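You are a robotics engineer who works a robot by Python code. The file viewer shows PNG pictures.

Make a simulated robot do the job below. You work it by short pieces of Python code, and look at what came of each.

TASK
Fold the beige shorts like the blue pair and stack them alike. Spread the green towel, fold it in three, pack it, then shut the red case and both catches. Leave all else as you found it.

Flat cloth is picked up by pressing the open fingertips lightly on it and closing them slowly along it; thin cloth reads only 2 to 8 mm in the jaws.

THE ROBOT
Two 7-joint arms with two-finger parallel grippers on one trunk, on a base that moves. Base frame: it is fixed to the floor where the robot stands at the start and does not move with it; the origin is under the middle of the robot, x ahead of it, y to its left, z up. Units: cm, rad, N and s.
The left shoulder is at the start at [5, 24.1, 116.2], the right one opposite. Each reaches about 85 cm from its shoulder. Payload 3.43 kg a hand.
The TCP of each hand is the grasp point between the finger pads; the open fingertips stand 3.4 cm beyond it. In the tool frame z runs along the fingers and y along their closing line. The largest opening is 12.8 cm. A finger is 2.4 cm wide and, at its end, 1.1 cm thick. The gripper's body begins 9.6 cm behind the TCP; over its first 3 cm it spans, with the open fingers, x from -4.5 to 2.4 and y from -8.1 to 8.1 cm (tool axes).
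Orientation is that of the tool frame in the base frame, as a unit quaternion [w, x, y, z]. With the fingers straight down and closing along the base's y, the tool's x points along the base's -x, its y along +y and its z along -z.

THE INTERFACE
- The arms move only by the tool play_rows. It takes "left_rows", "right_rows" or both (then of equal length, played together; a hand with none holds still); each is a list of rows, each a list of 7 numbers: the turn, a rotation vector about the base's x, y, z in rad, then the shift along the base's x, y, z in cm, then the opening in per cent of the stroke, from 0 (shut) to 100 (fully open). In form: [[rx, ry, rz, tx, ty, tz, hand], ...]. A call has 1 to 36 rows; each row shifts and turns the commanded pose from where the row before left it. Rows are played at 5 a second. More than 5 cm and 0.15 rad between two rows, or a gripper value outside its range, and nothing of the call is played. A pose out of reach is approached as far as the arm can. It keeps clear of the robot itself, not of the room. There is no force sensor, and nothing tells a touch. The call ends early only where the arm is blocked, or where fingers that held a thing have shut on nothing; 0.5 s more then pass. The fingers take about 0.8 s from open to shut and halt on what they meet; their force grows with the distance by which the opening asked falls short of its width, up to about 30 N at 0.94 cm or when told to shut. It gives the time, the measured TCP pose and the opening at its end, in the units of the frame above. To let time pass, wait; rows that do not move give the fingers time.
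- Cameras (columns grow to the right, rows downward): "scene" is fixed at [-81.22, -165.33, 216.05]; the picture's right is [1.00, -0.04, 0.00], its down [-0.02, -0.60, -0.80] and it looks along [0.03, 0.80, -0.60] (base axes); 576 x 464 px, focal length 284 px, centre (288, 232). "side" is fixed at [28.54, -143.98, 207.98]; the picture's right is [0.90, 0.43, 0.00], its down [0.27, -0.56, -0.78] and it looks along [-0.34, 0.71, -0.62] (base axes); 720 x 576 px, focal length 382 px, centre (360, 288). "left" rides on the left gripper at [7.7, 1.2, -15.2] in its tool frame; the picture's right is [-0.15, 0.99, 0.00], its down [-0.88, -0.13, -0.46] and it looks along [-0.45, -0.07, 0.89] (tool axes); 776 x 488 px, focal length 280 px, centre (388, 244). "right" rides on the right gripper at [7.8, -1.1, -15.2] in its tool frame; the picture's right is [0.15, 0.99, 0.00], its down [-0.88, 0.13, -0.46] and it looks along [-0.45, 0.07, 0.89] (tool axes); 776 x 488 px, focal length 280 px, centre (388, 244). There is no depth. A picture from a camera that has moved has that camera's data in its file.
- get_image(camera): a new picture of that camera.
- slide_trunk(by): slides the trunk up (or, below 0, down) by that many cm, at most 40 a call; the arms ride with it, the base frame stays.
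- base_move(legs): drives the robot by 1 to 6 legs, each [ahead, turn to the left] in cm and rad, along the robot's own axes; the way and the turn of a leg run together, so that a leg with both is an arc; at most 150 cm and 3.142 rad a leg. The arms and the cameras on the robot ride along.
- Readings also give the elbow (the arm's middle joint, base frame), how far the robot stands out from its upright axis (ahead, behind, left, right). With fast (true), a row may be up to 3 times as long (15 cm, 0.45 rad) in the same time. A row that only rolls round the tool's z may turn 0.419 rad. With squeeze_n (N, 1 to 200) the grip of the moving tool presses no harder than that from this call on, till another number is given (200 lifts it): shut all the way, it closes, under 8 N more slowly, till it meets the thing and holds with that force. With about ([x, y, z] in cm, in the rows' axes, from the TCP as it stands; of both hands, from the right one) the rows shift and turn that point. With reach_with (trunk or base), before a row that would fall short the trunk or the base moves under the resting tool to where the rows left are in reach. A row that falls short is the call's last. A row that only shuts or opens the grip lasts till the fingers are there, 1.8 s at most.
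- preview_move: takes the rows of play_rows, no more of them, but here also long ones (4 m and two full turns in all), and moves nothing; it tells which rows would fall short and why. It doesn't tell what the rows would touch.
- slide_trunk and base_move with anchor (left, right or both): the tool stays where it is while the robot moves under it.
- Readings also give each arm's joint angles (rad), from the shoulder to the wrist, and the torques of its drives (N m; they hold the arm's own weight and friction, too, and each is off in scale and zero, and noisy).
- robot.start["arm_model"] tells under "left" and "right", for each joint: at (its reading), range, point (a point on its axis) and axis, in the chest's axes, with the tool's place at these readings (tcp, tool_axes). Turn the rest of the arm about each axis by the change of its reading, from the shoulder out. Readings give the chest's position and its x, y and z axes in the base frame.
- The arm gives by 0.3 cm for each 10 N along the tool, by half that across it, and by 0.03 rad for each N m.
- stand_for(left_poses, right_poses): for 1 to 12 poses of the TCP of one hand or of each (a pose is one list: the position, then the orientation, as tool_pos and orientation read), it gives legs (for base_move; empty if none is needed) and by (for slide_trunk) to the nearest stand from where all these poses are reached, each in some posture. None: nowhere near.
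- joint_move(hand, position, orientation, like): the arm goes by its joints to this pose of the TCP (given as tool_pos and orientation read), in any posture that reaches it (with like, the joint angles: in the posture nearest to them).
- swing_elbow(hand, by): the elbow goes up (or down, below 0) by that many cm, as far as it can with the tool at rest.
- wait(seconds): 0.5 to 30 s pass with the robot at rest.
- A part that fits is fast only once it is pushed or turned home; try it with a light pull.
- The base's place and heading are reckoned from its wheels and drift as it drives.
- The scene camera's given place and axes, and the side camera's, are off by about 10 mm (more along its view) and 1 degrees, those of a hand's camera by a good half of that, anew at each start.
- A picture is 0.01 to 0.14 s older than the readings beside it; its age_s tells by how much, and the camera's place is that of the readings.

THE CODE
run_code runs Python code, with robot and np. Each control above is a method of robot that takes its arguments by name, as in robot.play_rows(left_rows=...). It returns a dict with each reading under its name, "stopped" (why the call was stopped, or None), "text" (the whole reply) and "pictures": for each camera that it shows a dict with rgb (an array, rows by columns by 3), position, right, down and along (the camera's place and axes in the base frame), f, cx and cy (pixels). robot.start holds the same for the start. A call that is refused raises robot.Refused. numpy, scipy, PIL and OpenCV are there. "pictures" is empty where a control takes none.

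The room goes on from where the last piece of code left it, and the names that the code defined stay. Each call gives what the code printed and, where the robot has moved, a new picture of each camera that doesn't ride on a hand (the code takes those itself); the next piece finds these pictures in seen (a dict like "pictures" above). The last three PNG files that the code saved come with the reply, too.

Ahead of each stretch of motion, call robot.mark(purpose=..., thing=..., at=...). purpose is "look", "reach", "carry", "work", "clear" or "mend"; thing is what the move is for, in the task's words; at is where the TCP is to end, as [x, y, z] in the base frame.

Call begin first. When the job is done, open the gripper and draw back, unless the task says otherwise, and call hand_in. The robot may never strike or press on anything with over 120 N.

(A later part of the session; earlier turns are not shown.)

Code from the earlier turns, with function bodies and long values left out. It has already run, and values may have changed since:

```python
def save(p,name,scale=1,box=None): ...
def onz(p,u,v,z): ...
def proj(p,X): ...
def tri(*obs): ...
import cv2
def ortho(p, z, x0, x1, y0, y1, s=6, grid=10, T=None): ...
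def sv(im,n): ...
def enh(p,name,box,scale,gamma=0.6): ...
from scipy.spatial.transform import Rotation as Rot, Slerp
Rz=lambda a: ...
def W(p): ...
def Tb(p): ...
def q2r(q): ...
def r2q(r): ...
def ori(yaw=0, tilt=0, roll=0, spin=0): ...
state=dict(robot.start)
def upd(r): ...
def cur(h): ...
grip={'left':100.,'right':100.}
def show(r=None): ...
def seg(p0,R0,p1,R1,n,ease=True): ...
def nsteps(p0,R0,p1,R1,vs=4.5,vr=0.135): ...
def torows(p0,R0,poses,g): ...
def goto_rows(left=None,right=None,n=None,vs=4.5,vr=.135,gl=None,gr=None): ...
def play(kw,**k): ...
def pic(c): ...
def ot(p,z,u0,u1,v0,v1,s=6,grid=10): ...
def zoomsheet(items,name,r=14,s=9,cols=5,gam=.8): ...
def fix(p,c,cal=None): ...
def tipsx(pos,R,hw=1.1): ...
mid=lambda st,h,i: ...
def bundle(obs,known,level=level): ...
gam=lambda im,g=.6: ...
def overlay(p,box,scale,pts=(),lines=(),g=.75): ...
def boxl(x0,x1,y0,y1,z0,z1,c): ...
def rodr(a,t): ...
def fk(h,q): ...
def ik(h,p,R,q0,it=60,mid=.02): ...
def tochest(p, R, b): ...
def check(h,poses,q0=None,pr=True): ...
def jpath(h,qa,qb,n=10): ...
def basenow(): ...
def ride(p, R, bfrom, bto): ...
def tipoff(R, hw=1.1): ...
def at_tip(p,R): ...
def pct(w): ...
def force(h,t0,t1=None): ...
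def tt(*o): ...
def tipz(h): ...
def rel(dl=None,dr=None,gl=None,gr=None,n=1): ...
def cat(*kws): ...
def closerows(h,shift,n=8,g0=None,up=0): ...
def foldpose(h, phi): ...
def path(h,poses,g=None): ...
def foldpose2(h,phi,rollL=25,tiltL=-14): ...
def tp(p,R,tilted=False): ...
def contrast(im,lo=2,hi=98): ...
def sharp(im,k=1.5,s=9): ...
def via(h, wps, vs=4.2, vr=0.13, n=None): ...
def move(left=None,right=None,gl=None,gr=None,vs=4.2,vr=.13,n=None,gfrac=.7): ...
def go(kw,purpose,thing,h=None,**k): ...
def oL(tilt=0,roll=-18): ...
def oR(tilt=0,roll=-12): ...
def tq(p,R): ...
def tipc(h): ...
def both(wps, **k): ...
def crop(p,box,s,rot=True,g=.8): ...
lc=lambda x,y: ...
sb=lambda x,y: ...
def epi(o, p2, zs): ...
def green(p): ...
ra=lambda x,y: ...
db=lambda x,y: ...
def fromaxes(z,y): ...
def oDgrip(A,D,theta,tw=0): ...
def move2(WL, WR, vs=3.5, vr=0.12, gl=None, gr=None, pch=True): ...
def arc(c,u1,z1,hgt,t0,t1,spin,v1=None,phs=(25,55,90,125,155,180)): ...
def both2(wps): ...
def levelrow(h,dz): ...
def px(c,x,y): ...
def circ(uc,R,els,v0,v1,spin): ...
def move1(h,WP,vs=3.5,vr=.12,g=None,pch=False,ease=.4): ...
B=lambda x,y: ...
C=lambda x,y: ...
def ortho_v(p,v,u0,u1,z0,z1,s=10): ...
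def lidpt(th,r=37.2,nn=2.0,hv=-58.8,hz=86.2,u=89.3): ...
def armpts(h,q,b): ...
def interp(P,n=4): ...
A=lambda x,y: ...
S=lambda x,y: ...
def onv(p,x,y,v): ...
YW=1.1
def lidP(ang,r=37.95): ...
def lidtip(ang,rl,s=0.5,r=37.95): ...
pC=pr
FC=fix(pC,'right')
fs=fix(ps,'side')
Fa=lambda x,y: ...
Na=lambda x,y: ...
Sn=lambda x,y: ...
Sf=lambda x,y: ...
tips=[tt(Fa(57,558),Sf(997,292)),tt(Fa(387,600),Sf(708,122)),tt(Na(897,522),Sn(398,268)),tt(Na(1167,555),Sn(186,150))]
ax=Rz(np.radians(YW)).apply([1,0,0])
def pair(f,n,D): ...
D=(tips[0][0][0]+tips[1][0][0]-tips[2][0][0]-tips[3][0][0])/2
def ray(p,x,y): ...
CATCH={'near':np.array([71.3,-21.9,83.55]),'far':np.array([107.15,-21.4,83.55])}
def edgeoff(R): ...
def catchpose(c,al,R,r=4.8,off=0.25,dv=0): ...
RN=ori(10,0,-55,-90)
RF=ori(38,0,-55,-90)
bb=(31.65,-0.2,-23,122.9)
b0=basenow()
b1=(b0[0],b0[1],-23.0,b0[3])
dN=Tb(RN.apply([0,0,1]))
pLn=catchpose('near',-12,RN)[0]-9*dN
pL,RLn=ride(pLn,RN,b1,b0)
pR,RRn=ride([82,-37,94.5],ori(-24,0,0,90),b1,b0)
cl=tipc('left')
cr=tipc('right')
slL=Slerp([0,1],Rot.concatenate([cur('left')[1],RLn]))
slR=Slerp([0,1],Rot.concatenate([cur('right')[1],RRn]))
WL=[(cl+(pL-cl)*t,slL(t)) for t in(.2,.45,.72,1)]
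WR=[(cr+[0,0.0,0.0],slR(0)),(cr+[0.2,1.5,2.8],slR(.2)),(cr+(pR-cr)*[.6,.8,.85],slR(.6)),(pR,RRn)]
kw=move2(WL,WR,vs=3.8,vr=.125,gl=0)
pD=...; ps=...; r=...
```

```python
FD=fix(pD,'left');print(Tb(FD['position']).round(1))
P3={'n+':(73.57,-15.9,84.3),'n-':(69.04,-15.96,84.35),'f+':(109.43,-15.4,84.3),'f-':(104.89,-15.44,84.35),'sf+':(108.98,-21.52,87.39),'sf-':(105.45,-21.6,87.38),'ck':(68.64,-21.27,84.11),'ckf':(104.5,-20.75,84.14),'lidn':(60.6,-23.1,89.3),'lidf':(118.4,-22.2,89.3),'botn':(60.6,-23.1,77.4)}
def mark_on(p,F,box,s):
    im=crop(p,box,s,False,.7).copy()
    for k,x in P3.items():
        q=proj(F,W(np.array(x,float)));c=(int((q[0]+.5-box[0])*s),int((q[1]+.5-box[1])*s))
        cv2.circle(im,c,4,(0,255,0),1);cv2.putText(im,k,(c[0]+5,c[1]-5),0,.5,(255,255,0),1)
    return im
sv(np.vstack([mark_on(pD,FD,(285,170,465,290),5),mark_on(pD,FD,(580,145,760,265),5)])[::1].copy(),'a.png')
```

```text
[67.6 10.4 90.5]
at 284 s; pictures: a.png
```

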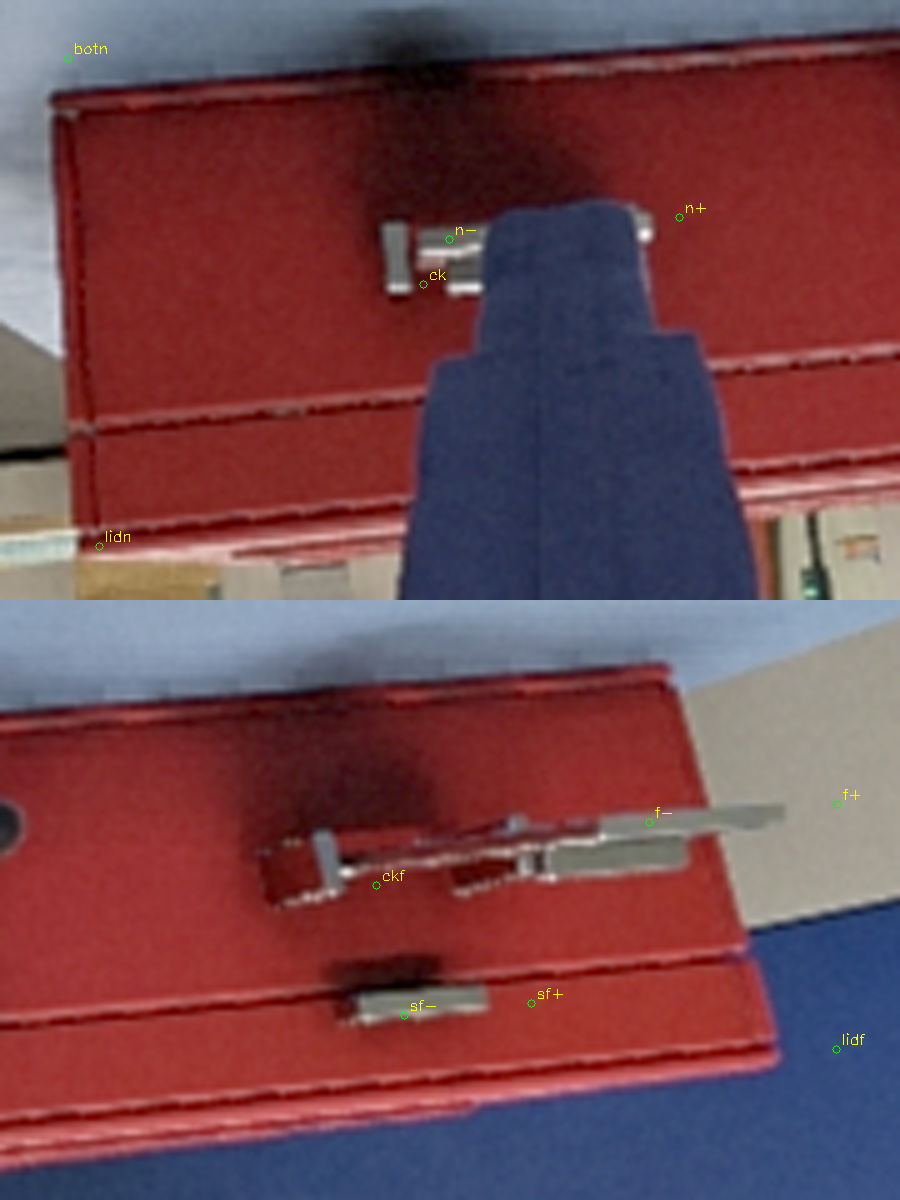

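```python
from scipy.optimize import least_squares
ob={'n-':(418,243),'n+':(652,222),'ck':(398,290),'f-':(603,827),'f+':(785,812),'sf-':(358,1018),'sf+':(487,1007),'ckf':(333,890),'lidn':(78,555),'lidf':(778,1058)}
def opx(k):
    x,y=ob[k];return np.array([285+x/5-.5,170+y/5-.5]) if y<600 else np.array([580+x/5-.5,145+(y-600)/5-.5])
c0=np.array([31.7,-0.15,0])
def tf(x,P): return Rz(x[3]).apply(np.array(P,float)-c0)+c0+x[:3]
def res(x): return np.r_[np.concatenate([(proj(FD,W(tf(x,P3[k])))-opx(k))*(0.3 if 'lid' in k else 1) for k in ob]),x[:3]/0.5,x[3]/0.015]
s=least_squares(res,np.zeros(4));print(s.x.round(3),res(s.x).round(1))
for c in CATCH: print(c,CATCH[c],tf(s.x,CATCH[c]).round(2))
xfit=s.x
```

```text
[-0.428  0.073 -0.042 -0.008] [ 0.5 -0.1 -0.5 -0.2 -0.1 -0.7 -0.8  0.5 -0.5  0.1  1.   0.3  0.3  0.2
  0.5  0.2 -0.2 -0.4  0.5 -0.3 -0.9  0.1 -0.1 -0.5]
near [ 71.3  -21.9   83.55] [ 70.7  -22.13  83.51]
far [107.15 -21.4   83.55] [106.56 -21.91  83.51]
at 284 s; pictures: none, as the robot has not moved
```

```python
for c in CATCH: CATCH[c]=tf(xfit,CATCH[c])
T0={h:np.array(state[h+'_joint torques']) for h in('left','right')}
RS=ori(-24,0,0,90)
p0=catchpose('near',-12,RN)[0]
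kw=move2([(p0-3.5*dN,RN),(p0,RN)],[([82,-37.2,90.8],RS),([82,-37.2,89.2],RS)],vs=1.8)
r=go(kw,'reach','catches of the red case',h='left')
print(tipc('left'),p0.round(2),tipc('right'),force('left',T0['left']),force('right',T0['right']))
if r is not None:
    T0['left']=np.array(state['left_joint torques'])
    kw=move1('left',[catchpose('near',a,RN) for a in(8,28,48,65,78)],vs=1.1,ease=.5)
    r=go(kw,'work','catches of the red case',h='left')
    print(tipc('left'),catchpose('near',78,RN)[0].round(2),tipc('right'),force('left',T0['left']),force('right',T0['right']))
pl=pic('left');ps=pic('side')
sv(crop(pl,(280,130,520,290),4,True,.7),'a.png');sv(crop(ps,(540,380,640,460),9,False,1),'b.png')
```

```text
rows 6 sep 24.7 30.2
left uvz [ 70.54 -13.73  83.5 ] z-axis [ 0.14 -0.81 -0.57] y-axis [ 0.99  0.17 -0.  ] w 0.0 elbow [ 70.  33. 109.] q [ 0.9   0.83 -1.72  1.99  0.06 -0.38  0.96]
right uvz [ 82.01 -37.24  93.12] z-axis [ 0. -0. -1.] y-axis [-0.91  0.41 -0.  ] w 9.55 elbow [ 53. -42. 121.] q [ 1.51  0.24 -1.68  0.86  1.61 -1.43 -0.94]
base uv [31.7 -0.1] hd -0.409 chest z 122.92 t 285.3
[ 71.   -16.48  81.55] [ 71.12 -16.45  81.54] [ 82.01 -37.24  89.72] [ 1.3 -4.4  0.1] [  2.3   0.8 -10. ]
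rows 9
left uvz [ 70.73 -17.06  89.42] z-axis [ 0.14 -0.81 -0.57] y-axis [ 0.98  0.18 -0.  ] w 0.0 elbow [ 73.  30. 112.] q [ 1.09  0.77 -1.76  2.08  0.23 -0.52  0.96]
right uvz [ 82.01 -37.24  93.12] z-axis [ 0. -0. -1.] y-axis [-0.91  0.41 -0.  ] w 9.55 elbow [ 53. -42. 121.] q [ 1.51  0.24 -1.68  0.86  1.61 -1.43 -0.94]
base uv [31.7 -0.1] hd -0.409 chest z 122.91 t 287.5
[ 71.22 -19.8   87.47] [ 71.12 -19.85  87.42] [ 82.01 -37.24  89.72] [ 1.5 -2.7 -0.7] [ 2.1  0.5 -9.7]
at 287 s; pictures: scene, side, a.png, b.png
```

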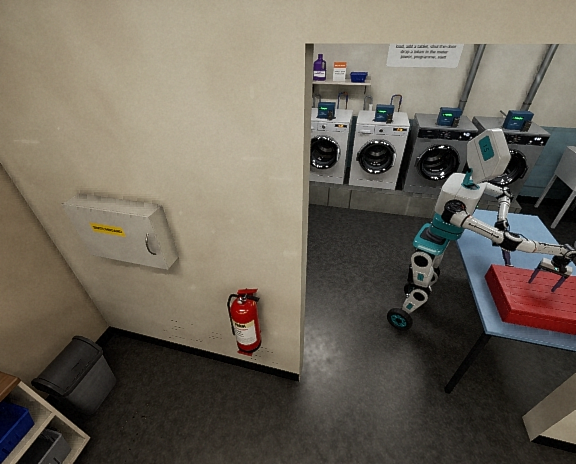

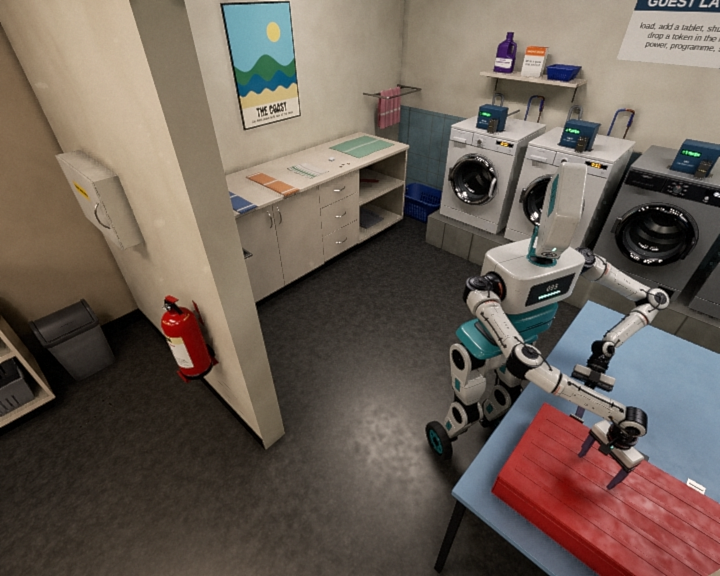

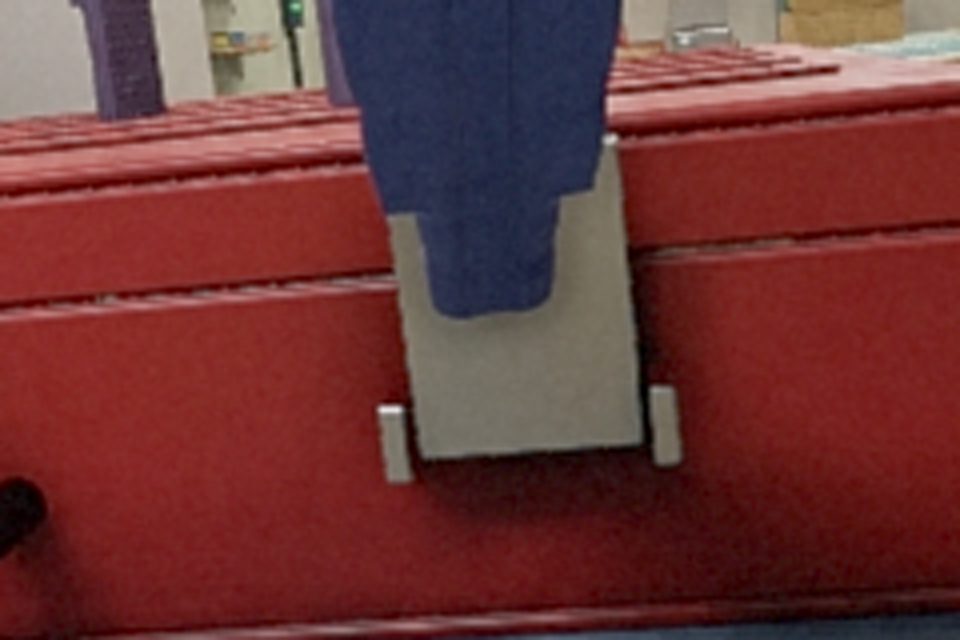

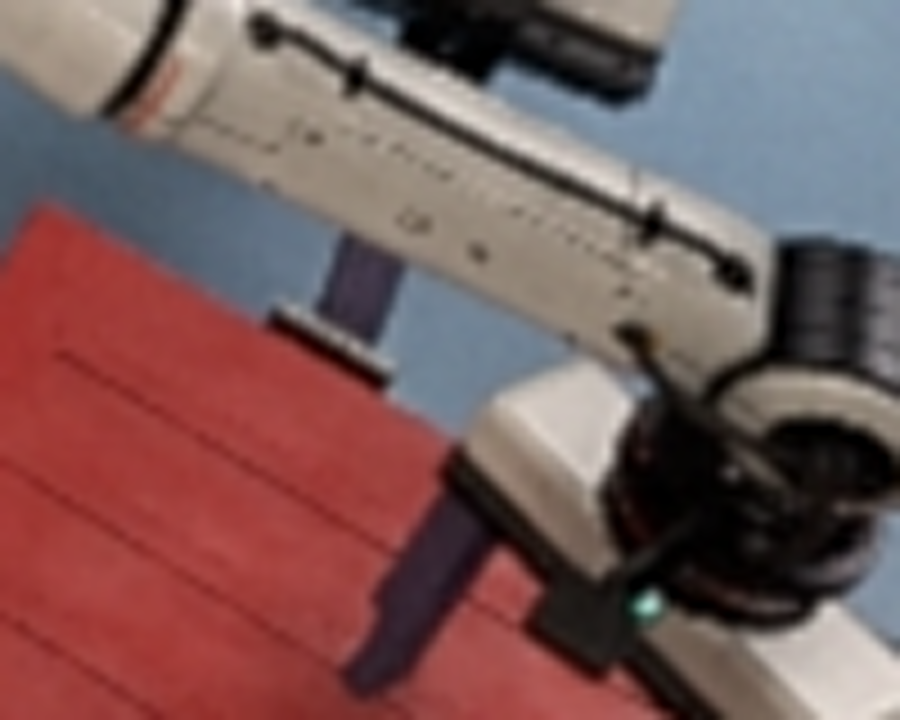

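```python
p90=catchpose('near',90,RN)[0];c=tipc('left');print(p90.round(2))
kw=cat(rel([0,0,0],[0,0,-0.5],n=1),rel([0,p90[1]-c[1]-0.35,0.1],[0,0,0],n=4))
r=go(kw,'work','catches of the red case',h='left')
cmdL=c+np.array([0,p90[1]-c[1]-0.35,0.1])
print(tipc('left'),cmdL.round(2),tipc('right'),force('left',T0['left']),force('right',T0['right']))
pl=pic('left');ps2=pic('side')
sv(crop(pl,(280,130,520,290),4,True,.7),'a.png');sv(np.hstack([crop(ps,(535,395,605,440),9,False,1),crop(ps2,(535,395,605,440),9,False,1)]),'b.png')
```

```text
[ 71.12 -20.84  87.58]
left uvz [ 70.76 -17.9   89.39] z-axis [ 0.15 -0.8  -0.58] y-axis [0.98 0.18 0.  ] w 0.0 elbow [ 73.  29. 112.] q [ 1.1   0.74 -1.76  2.06  0.25 -0.55  0.96]
right uvz [ 82.06 -37.3   93.13] z-axis [ 0. -0. -1.] y-axis [-0.91  0.41 -0.  ] w 9.55 elbow [ 53. -41. 121.] q [ 1.5   0.24 -1.68  0.84  1.6  -1.44 -0.95]
base uv [31.7 -0.1] hd -0.409 chest z 122.91 t 288.9
[ 71.27 -20.63  87.42] [ 71.22 -21.19  87.57] [ 82.06 -37.31  89.73] [  1.9 -15.3  -0.9] [  2.7   2.7 -18.4]
at 289 s; pictures: scene, side, a.png, b.png
```

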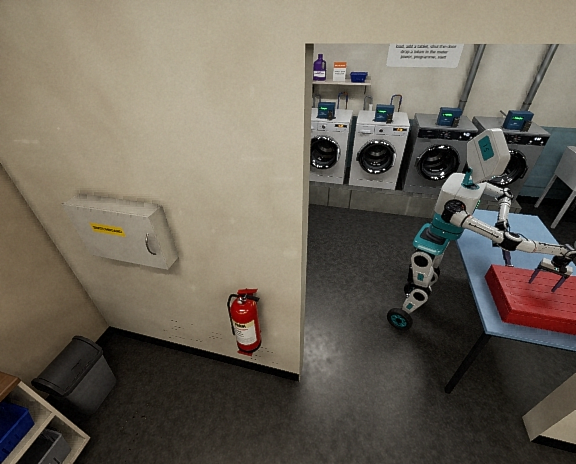

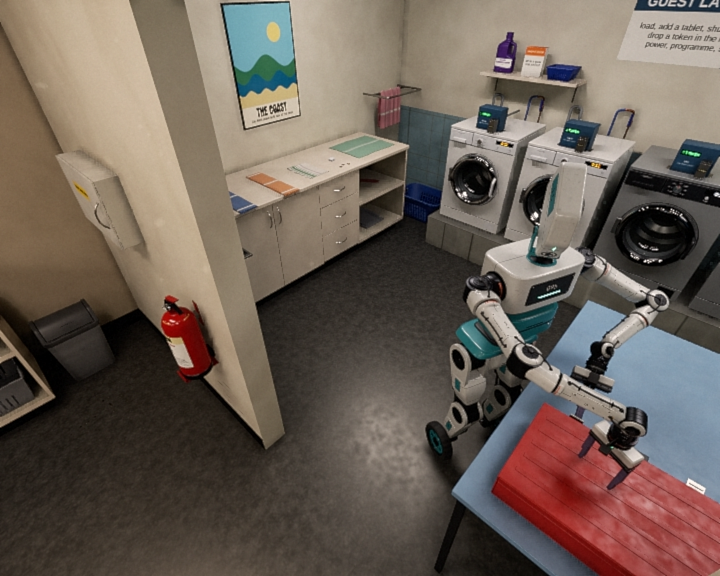

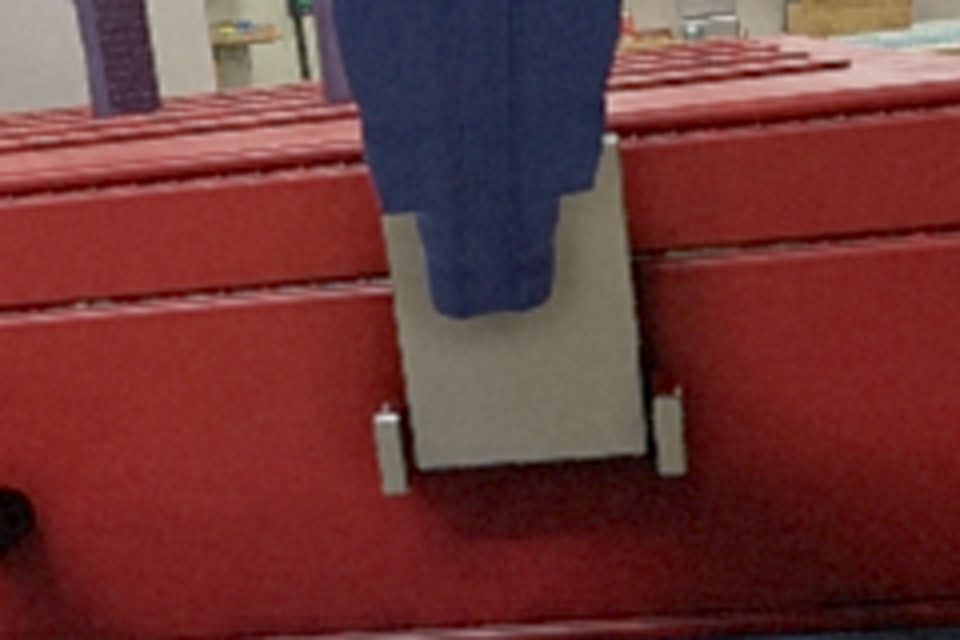

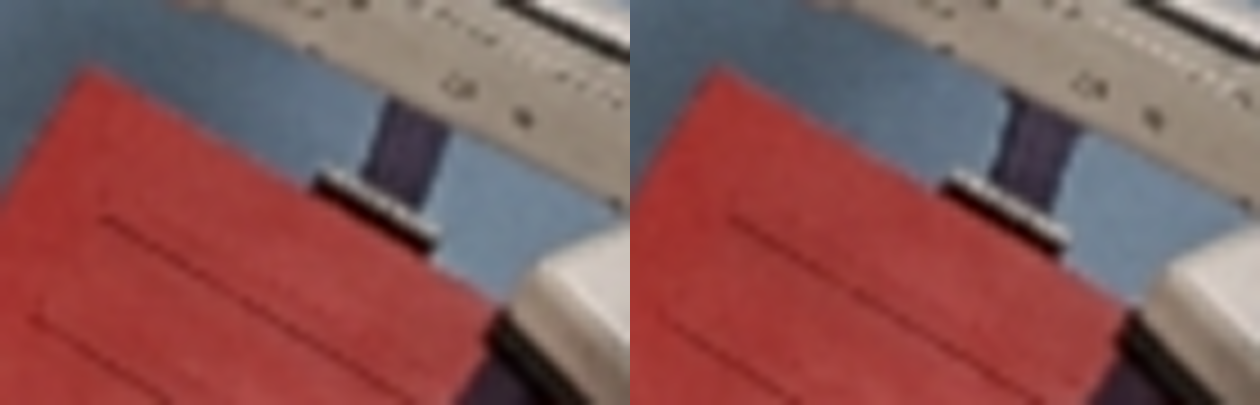

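```python
pr=pic('right');FL=fix(pl,'left');fs=fix(ps2,'side');FR=fix(pr,'right')
Lp=lambda x,y:(FL,520-x/4-.5,290-y/4-.5)
Sp=lambda x,y:(fs,535+(x-630)/9-.5,395+y/9-.5)
def onu(p,x,y,u):
    o,d=ray(p,x,y);o=Tb(o);d=Tb(d);return (o+d*(u-o[0])/d[0]).round(2)
print('top -u corner',tt(Lp(617,134),Sp(957,168)))
for v in(-21.6,-22,-22.4):
    print(v,'bottom',onv(*Lp(416,469),v),onv(*Lp(647,454),v),'edge',onv(*Lp(383,215),v),onv(*Lp(619,136),v),'cheeks',onv(*Lp(393,493),v),onv(*Lp(673,475),v))
sv(crop(pl,(345,160,445,270),9,True,.8),'a.png')
sv(gam(np.asarray(pr['rgb']),.7),'b.png')
```

```text
top -u corner (array([ 68.74, -21.21,  89.28]), [0.14, 0.14])
-21.6 bottom [ 73.15 -21.6   83.04] [ 68.62 -21.6   83.04] edge [ 73.17 -21.6   88.12] [ 68.57 -21.6   89.2 ] cheeks [ 73.67 -21.6   82.57] [ 68.16 -21.6   82.58]
-22 bottom [ 73.24 -22.    82.87] [ 68.63 -22.    82.88] edge [ 73.27 -22.    88.06] [ 68.58 -22.    89.16] cheeks [ 73.77 -22.    82.4 ] [ 68.16 -22.    82.41]
-22.4 bottom [ 73.34 -22.4   82.71] [ 68.64 -22.4   82.72] edge [ 73.36 -22.4   88.  ] [ 68.59 -22.4   89.11] cheeks [ 73.88 -22.4   82.23] [ 68.16 -22.4   82.24]
at 289 s; pictures: a.png, b.png
```

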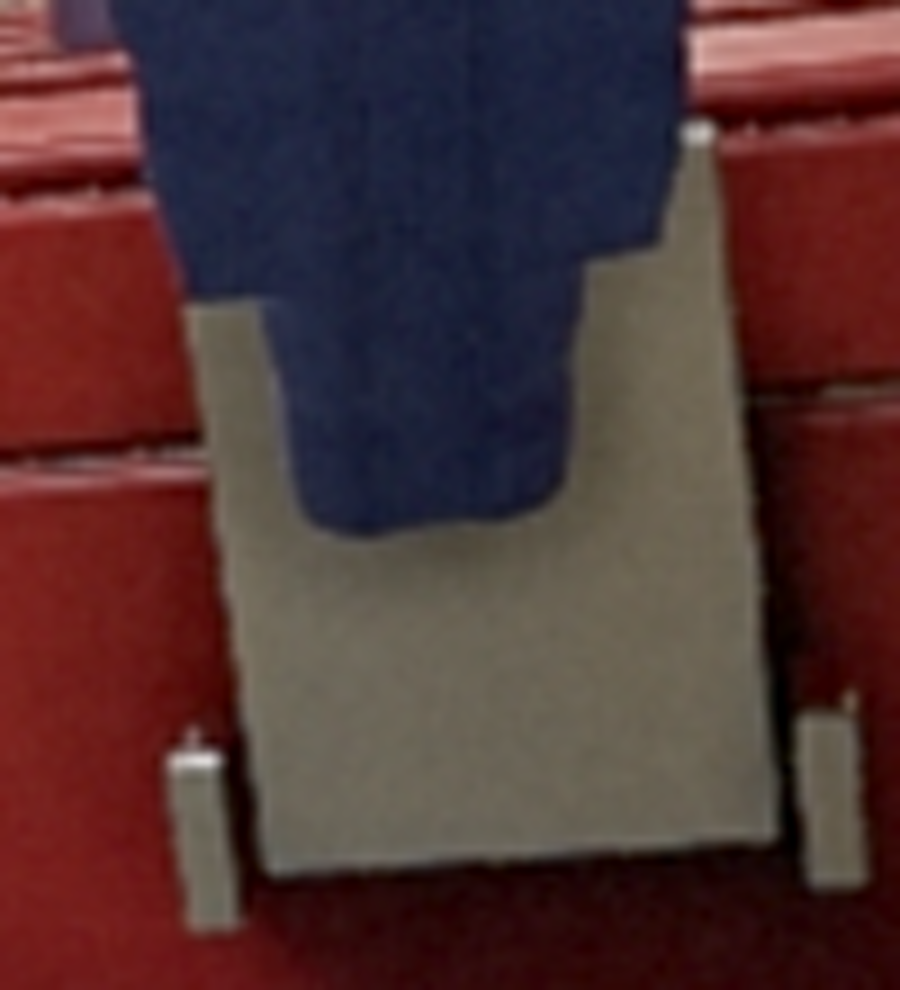

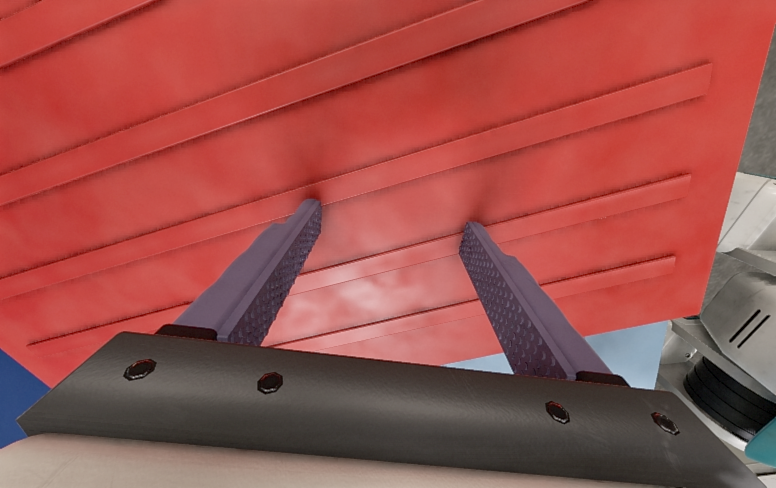

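```python
kw=cat(rel([0,-0.2,0],[0,0,-0.6],n=1),rel([0,-0.8,0],[0,0,0],n=3))
r=go(kw,'work','catches of the red case',h='left')
cmdL=cmdL+[0,-1.0,0]
print(tipc('left'),cmdL.round(2),tipc('right'),force('left',T0['left']),force('right',T0['right']))
pl=pic('left');ps3=pic('side')
sv(crop(pl,(345,160,445,270),9,True,.8),'a.png');sv(np.hstack([crop(ps2,(535,395,605,440),9,False,1),crop(ps3,(535,395,605,440),9,False,1)]),'b.png')
```

```text
left uvz [ 70.75 -18.55  89.22] z-axis [ 0.15 -0.8  -0.59] y-axis [0.98 0.19 0.  ] w 0.0 elbow [ 74.  28. 111.] q [ 1.1   0.71 -1.76  2.04  0.26 -0.56  0.96]
right uvz [ 82.13 -37.62  93.12] z-axis [ 0. -0. -1.] y-axis [-0.91  0.41 -0.  ] w 9.53 elbow [ 53. -41. 120.] q [ 1.5   0.23 -1.68  0.83  1.6  -1.44 -0.97]
base uv [31.7 -0.1] hd -0.409 chest z 122.91 t 290.1
[ 71.27 -21.25  87.23] [ 71.22 -22.19  87.57] [ 82.13 -37.62  89.72] [  2.3 -23.   -0.1] [  4.2   8.  -31.4]
at 290 s; pictures: scene, side, a.png, b.png
```

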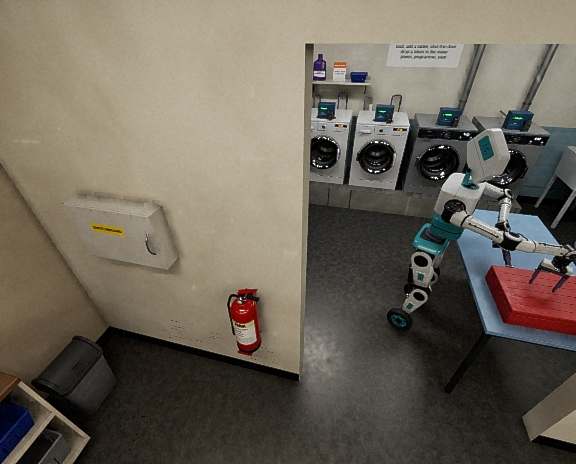

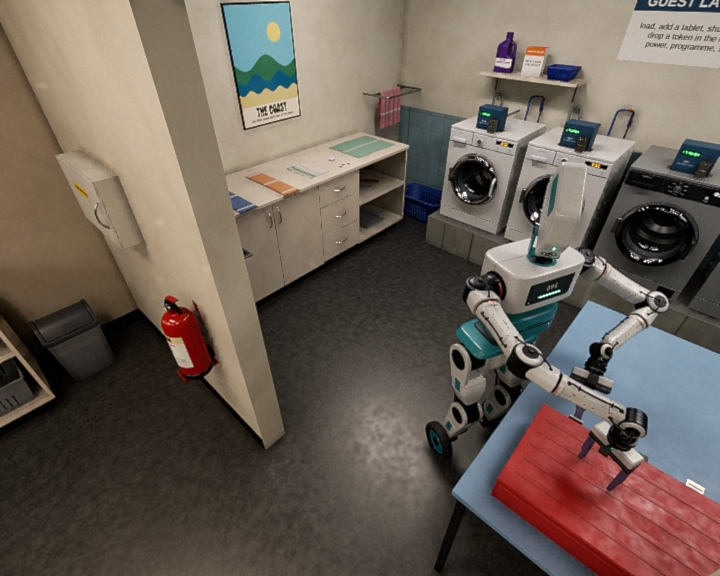

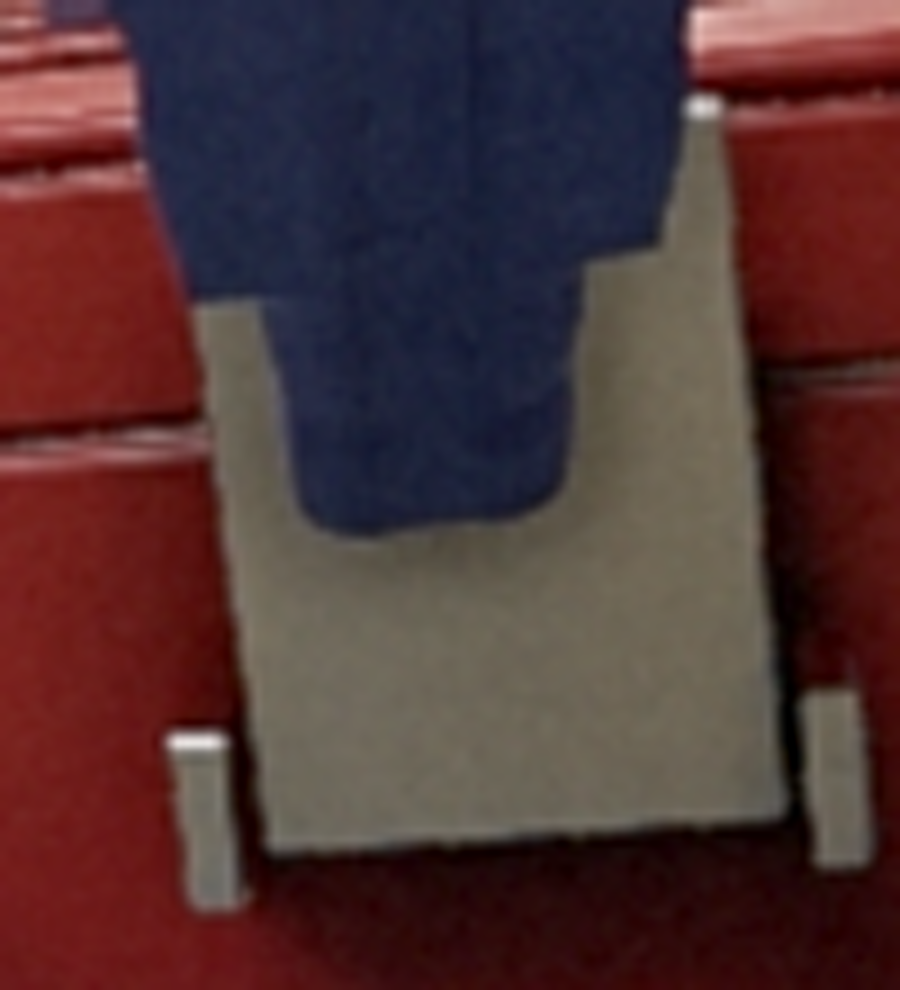

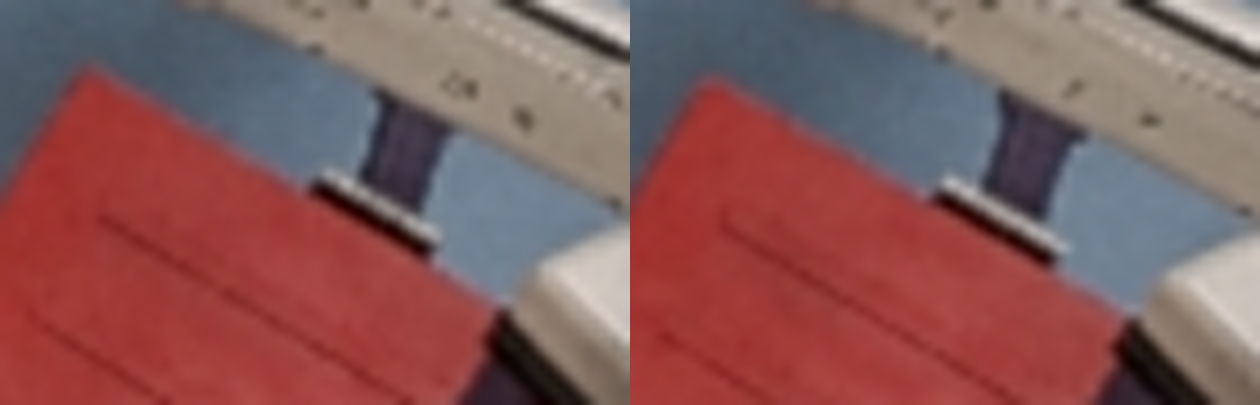

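```python
dF=Tb(RF.apply([0,0,1]))
Rm_=ori(18,0,-55,-90)
kw=move2([([71.5,-17.5,88.3],RN),([77,-12.5,88.5],RN),([93,-9.5,87.3],Rm_)],[([82.13,-37.45,90.7],RS),([82.13,-37.45,90.7],RS),([82.13,-37.45,90.7],RS)],vs=3.6)
n=len(kw['left_rows'])
kw['right_rows']=[[0,0,0,0,0,(0.5 if i<2 else 0),grip['right']] for i in range(n)]
r=go(kw,'reach','catches of the red case',h='left')
print(tipc('left'),tipc('right'),force('right',T0['right']))
pl=pic('left');pG=pl
sv(gam(np.asarray(pl['rgb']),.7)[::-1,::-1].copy(),'a.png')
FG=fix(pG,'left')
q=proj(FG,W(np.array([70.7,-22.5,86.3])));print(q)
sv(crop(pl,(int(q[0])-45,int(q[1])-40,int(q[0])+45,int(q[1])+40),11,True,.7),'b.png')
sv(mark_on(pG,FG,(400,150,620,290),4.5),'c.png')
```

```text
rows 10 sep 21.4 30.2
left uvz [92.14 -7.75 89.44] z-axis [ 0.25 -0.79 -0.56] y-axis [0.95 0.3  0.  ] w 0.0 elbow [ 75.  31. 121.] q [ 1.56  0.84 -2.24  1.57  0.66  0.12  0.83]
right uvz [ 82.02 -37.33  93.12] z-axis [ 0. -0. -1.] y-axis [-0.91  0.41 -0.  ] w 9.55 elbow [ 53. -42. 121.] q [ 1.5   0.24 -1.67  0.86  1.6  -1.44 -0.94]
base uv [31.7 -0.1] hd -0.409 chest z 122.91 t 293.2
[ 92.99 -10.43  87.53] [ 82.03 -37.33  89.72] [  1.2   2.  -12.2]
[143.68237397 254.2696964 ]
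at 293 s; pictures: scene, side, a.png, b.png, c.png
```

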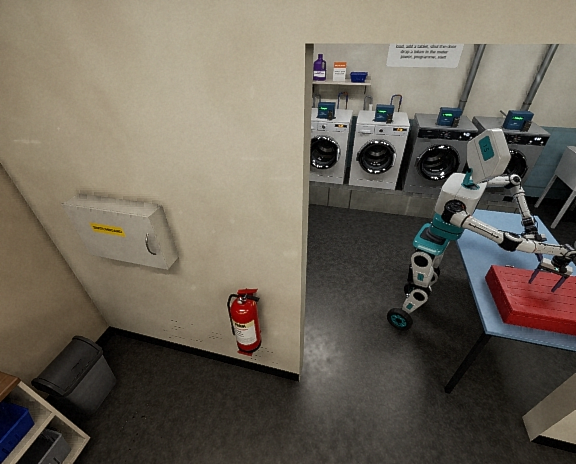

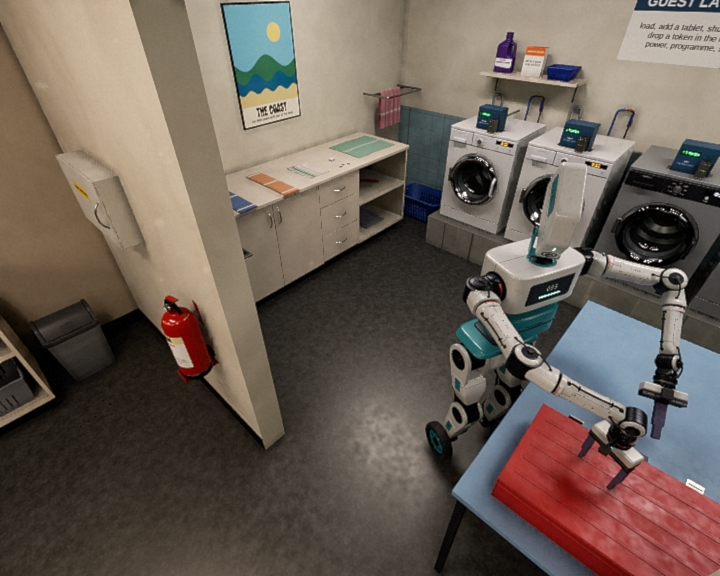

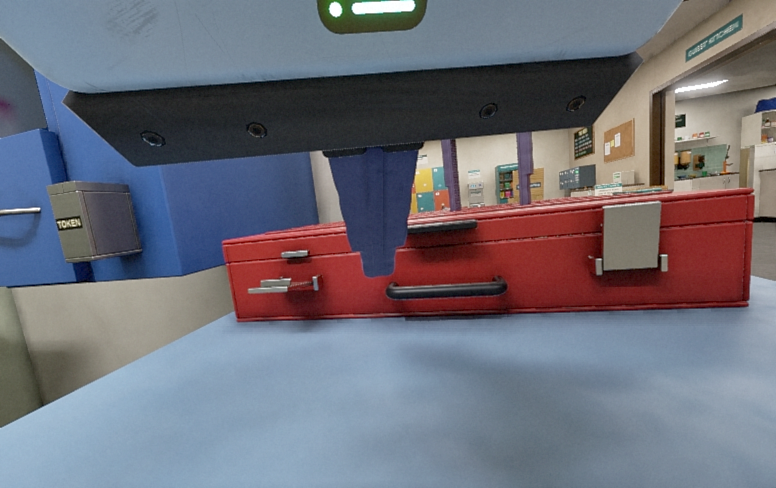

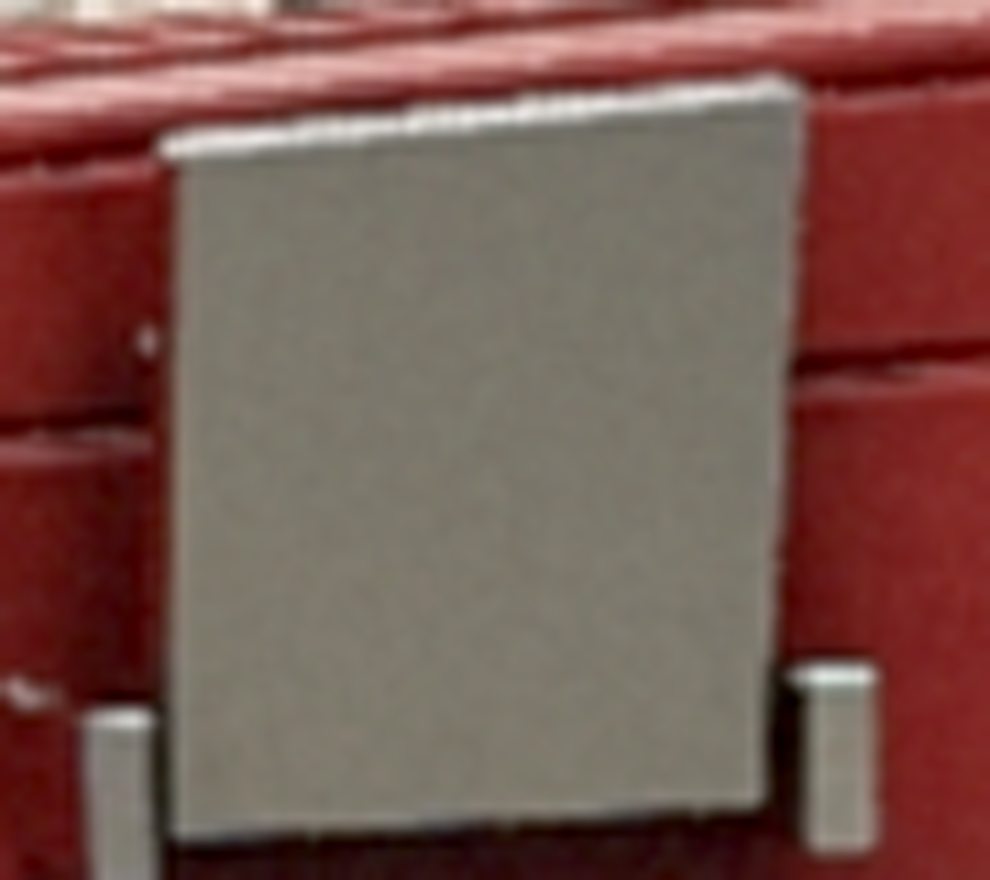

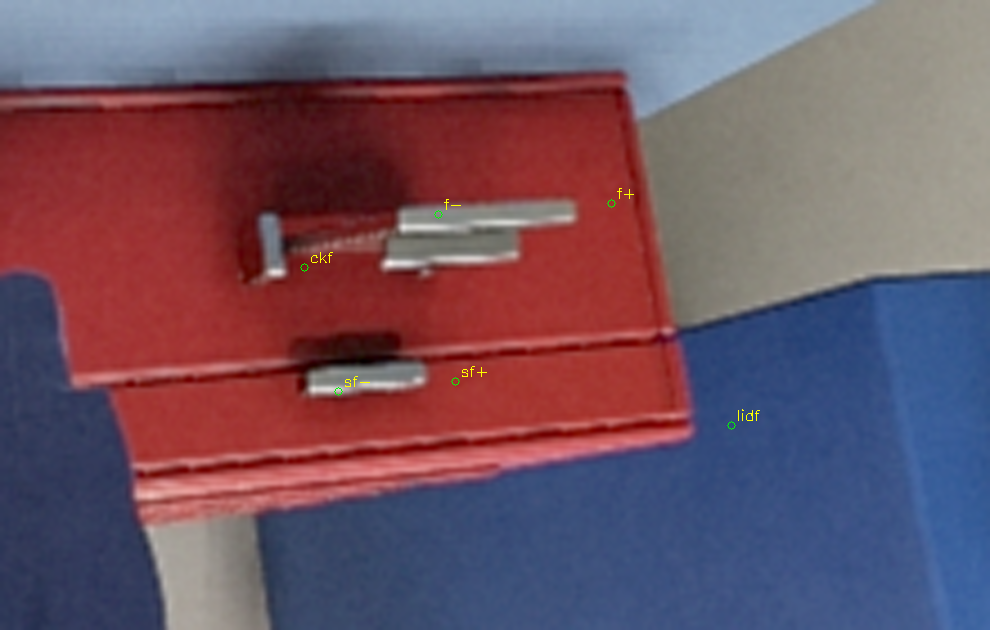

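```python
x0,y0=int(q[0])-45,int(q[1])-40
G=lambda x,y:(FG,x0+90-x/11-.5,y0+80-y/11-.5)
for n,x in(('top +u',(176,160)),('bot +u',(170,840)),('top -u',(806,97)),('bot -u',(768,806))): print(n,onv(*G(*x),-22.0))
print(Tb(FG['position']).round(1))
# case corner edge as a plumb reference
sv(crop(pG,(10,165,60,310),7,True,.7),'a.png')
ob2={'f-':(400,220),'f+':(576,211),'sf-':(310,395),'sf+':(425,385),'ckf':(274,276),'lidf':(692,436)}
def res2(x): return np.r_[np.concatenate([(proj(FG,W(np.array(P3[k])+x))-(np.array(ob2[k])/4.5+[400-.5,150-.5]))*(0.3 if 'lid' in k else 1) for k in ob2]),(x-[-0.59,-0.51,-0.04])/[.5,.3,.3]]
s=least_squares(res2,np.zeros(3));print(s.x.round(2),res2(s.x).round(1))
```

```text
top +u [ 73.22 -22.    88.96]
bot +u [ 73.38 -22.    82.92]
top -u [ 68.64 -22.    88.98]
bot -u [ 68.9  -22.    82.95]
[87.4  8.7 91. ]
[-0.61 -0.49 -0.01] [ 0.3  0.4 -0.4 -0.1 -0.3  0.1  0.1  0.1  0.2 -0.6  0.6 -0.5 -0.   0.1
  0.1]
at 293 s; pictures: a.png
```

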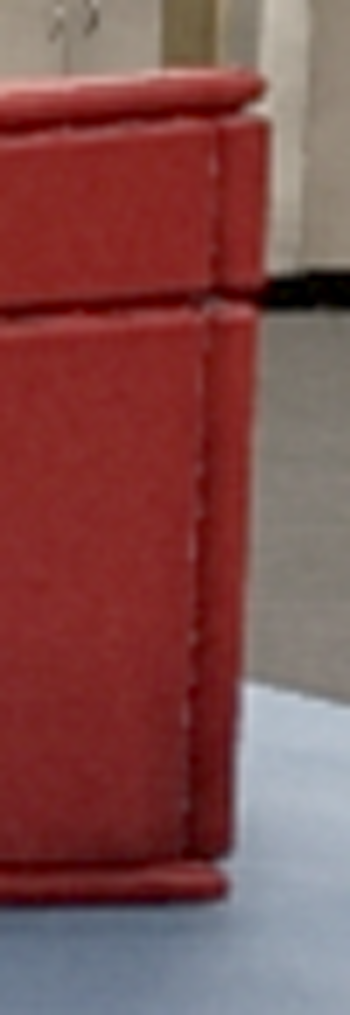

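```python
E=lambda x,y:(FG,60-x/7-.5,310-y/7-.5)
print('plumb',onv(*E(270,125),-23.6),onv(*E(234,850),-23.6))
p0=catchpose('far',-12,RF)[0]
kw=move1('left',[(p0-6.5*dF,ori(32,0,-55,-90)),(p0-3*dF,RF),(p0,RF)],vs=2.0,ease=.6,pch=True)
r=go(kw,'reach','catches of the red case',h='left')
print(tipc('left'),p0.round(2))
if r is not None:
    T0['left']=np.array(state['left_joint torques'])
    kw=move1('left',[catchpose('far',a,RF) for a in(8,28,48,65,78)]+[catchpose('far',90,RF,dv=-0.3)],vs=1.0,ease=.7)
    kw['right_rows']=[[0,0,0,0,0,(-0.2 if i<2 else 0),grip['right']] for i in range(len(kw['left_rows']))]
    r=go(kw,'work','catches of the red case',h='left')
    print(tipc('left'),catchpose('far',90,RF,dv=-0.3)[0].round(2),tipc('right'),force('left',T0['left']),force('right',T0['right']))
pl=pic('left');ps=pic('side');pH=pl
sv(crop(pl,(320,150,470,290),7,True,.7),'a.png');sv(crop(ps,(660,450,720,510),12,False,1),'b.png')
```

```text
plumb [ 60.57 -23.6   88.69] [ 60.63 -23.6   78.94]
rows 12
left uvz [105.01 -13.73  83.49] z-axis [ 0.5  -0.64 -0.58] y-axis [ 0.79  0.62 -0.01] w 0.0 elbow [ 76.  19. 115.] q [ 1.32  0.41 -2.13  0.87  0.82  0.06  0.99]
right uvz [ 82.02 -37.33  93.12] z-axis [ 0. -0. -1.] y-axis [-0.91  0.41 -0.  ] w 9.55 elbow [ 53. -42. 121.] q [ 1.5   0.24 -1.67  0.86  1.6  -1.44 -0.94]
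base uv [31.7 -0.1] hd -0.409 chest z 122.91 t 296.0
[106.71 -15.92  81.52] [106.68 -15.96  81.54]
rows 12
left uvz [105.01 -18.01  89.56] z-axis [ 0.51 -0.64 -0.57] y-axis [0.79 0.62 0.01] w 0.0 elbow [ 77.  16. 119.] q [ 1.49  0.34 -2.23  0.96  0.92 -0.03  1.03]
right uvz [ 82.08 -37.37  93.12] z-axis [ 0. -0. -1.] y-axis [-0.91  0.41 -0.  ] w 9.55 elbow [ 53. -41. 120.] q [ 1.5   0.24 -1.67  0.84  1.6  -1.44 -0.95]
base uv [31.7 -0.1] hd -0.409 chest z 122.91 t 298.8
[106.74 -20.19  87.61] [106.68 -20.65  87.58] [ 82.08 -37.38  89.72] [  9.4 -13.5  -4.7] [  3.6   4.  -20.3]
at 299 s; pictures: scene, side, a.png, b.png
```

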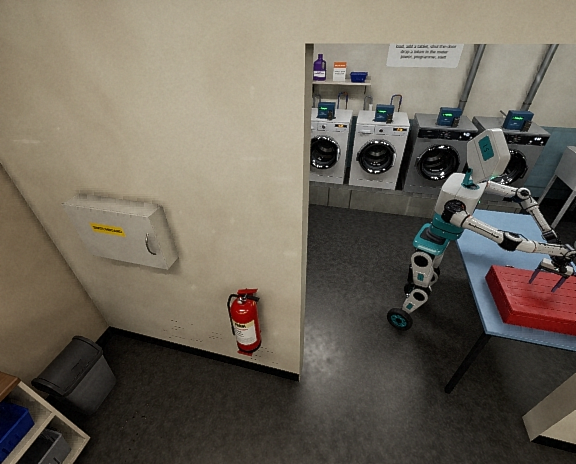

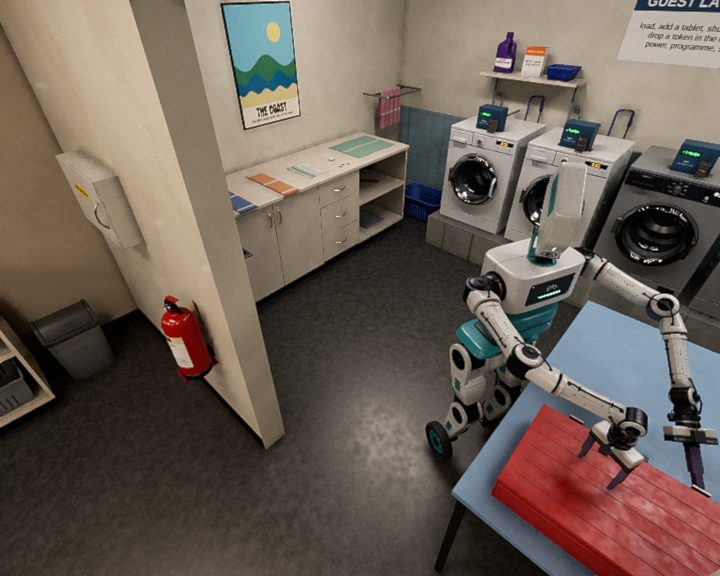

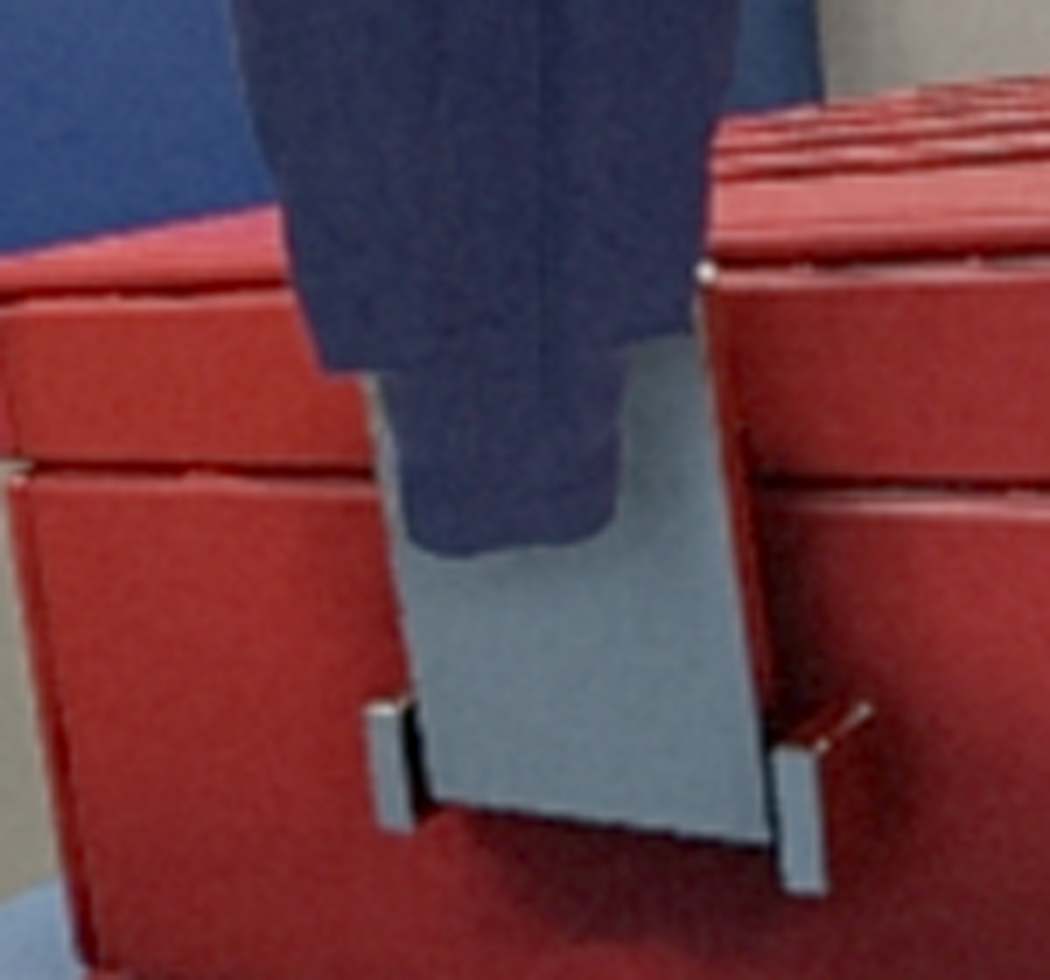

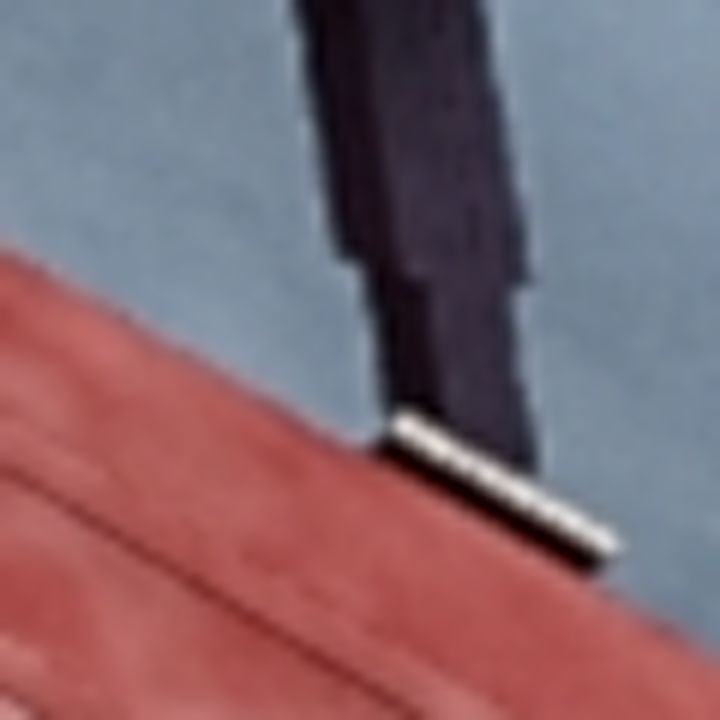

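```python
FH=fix(pH,'left');print(Tb(FH['position']).round(1))
H=lambda x,y:(FH,470-x/7-.5,290-y/7-.5)
for n,x in(('top -u',(698,285)),('bot -u',(772,845)),('top +u',(370,378)),('bot +u',(432,800)),('cheek t',(814,752)),('cheek b',(828,892)),('cheek2 t',(368,708)),('cheek2 b',(385,828))): print(n,onv(*H(*x),-21.5))
for n,x in(('corner t',(10,485)),('corner b',(76,955))): print(n,onv(*H(*x),-22.6))
sv(crop(pl,(345,160,400,260),11,True,.55),'a.png')
```

```text
[94.9 -4.2 91.4]
top -u [104.84 -21.5   88.99]
bot -u [104.66 -21.5   82.98]
top +u [109.33 -21.5   88.05]
bot +u [109.2  -21.5   82.94]
cheek t [104.05 -21.5   84.08]
cheek b [104.05 -21.5   82.55]
cheek2 t [110.01 -21.5   84.01]
cheek2 b [109.99 -21.5   82.49]
corner t [117.15 -22.6   86.31]
corner b [117.28 -22.6   79.13]
at 299 s; pictures: a.png
```

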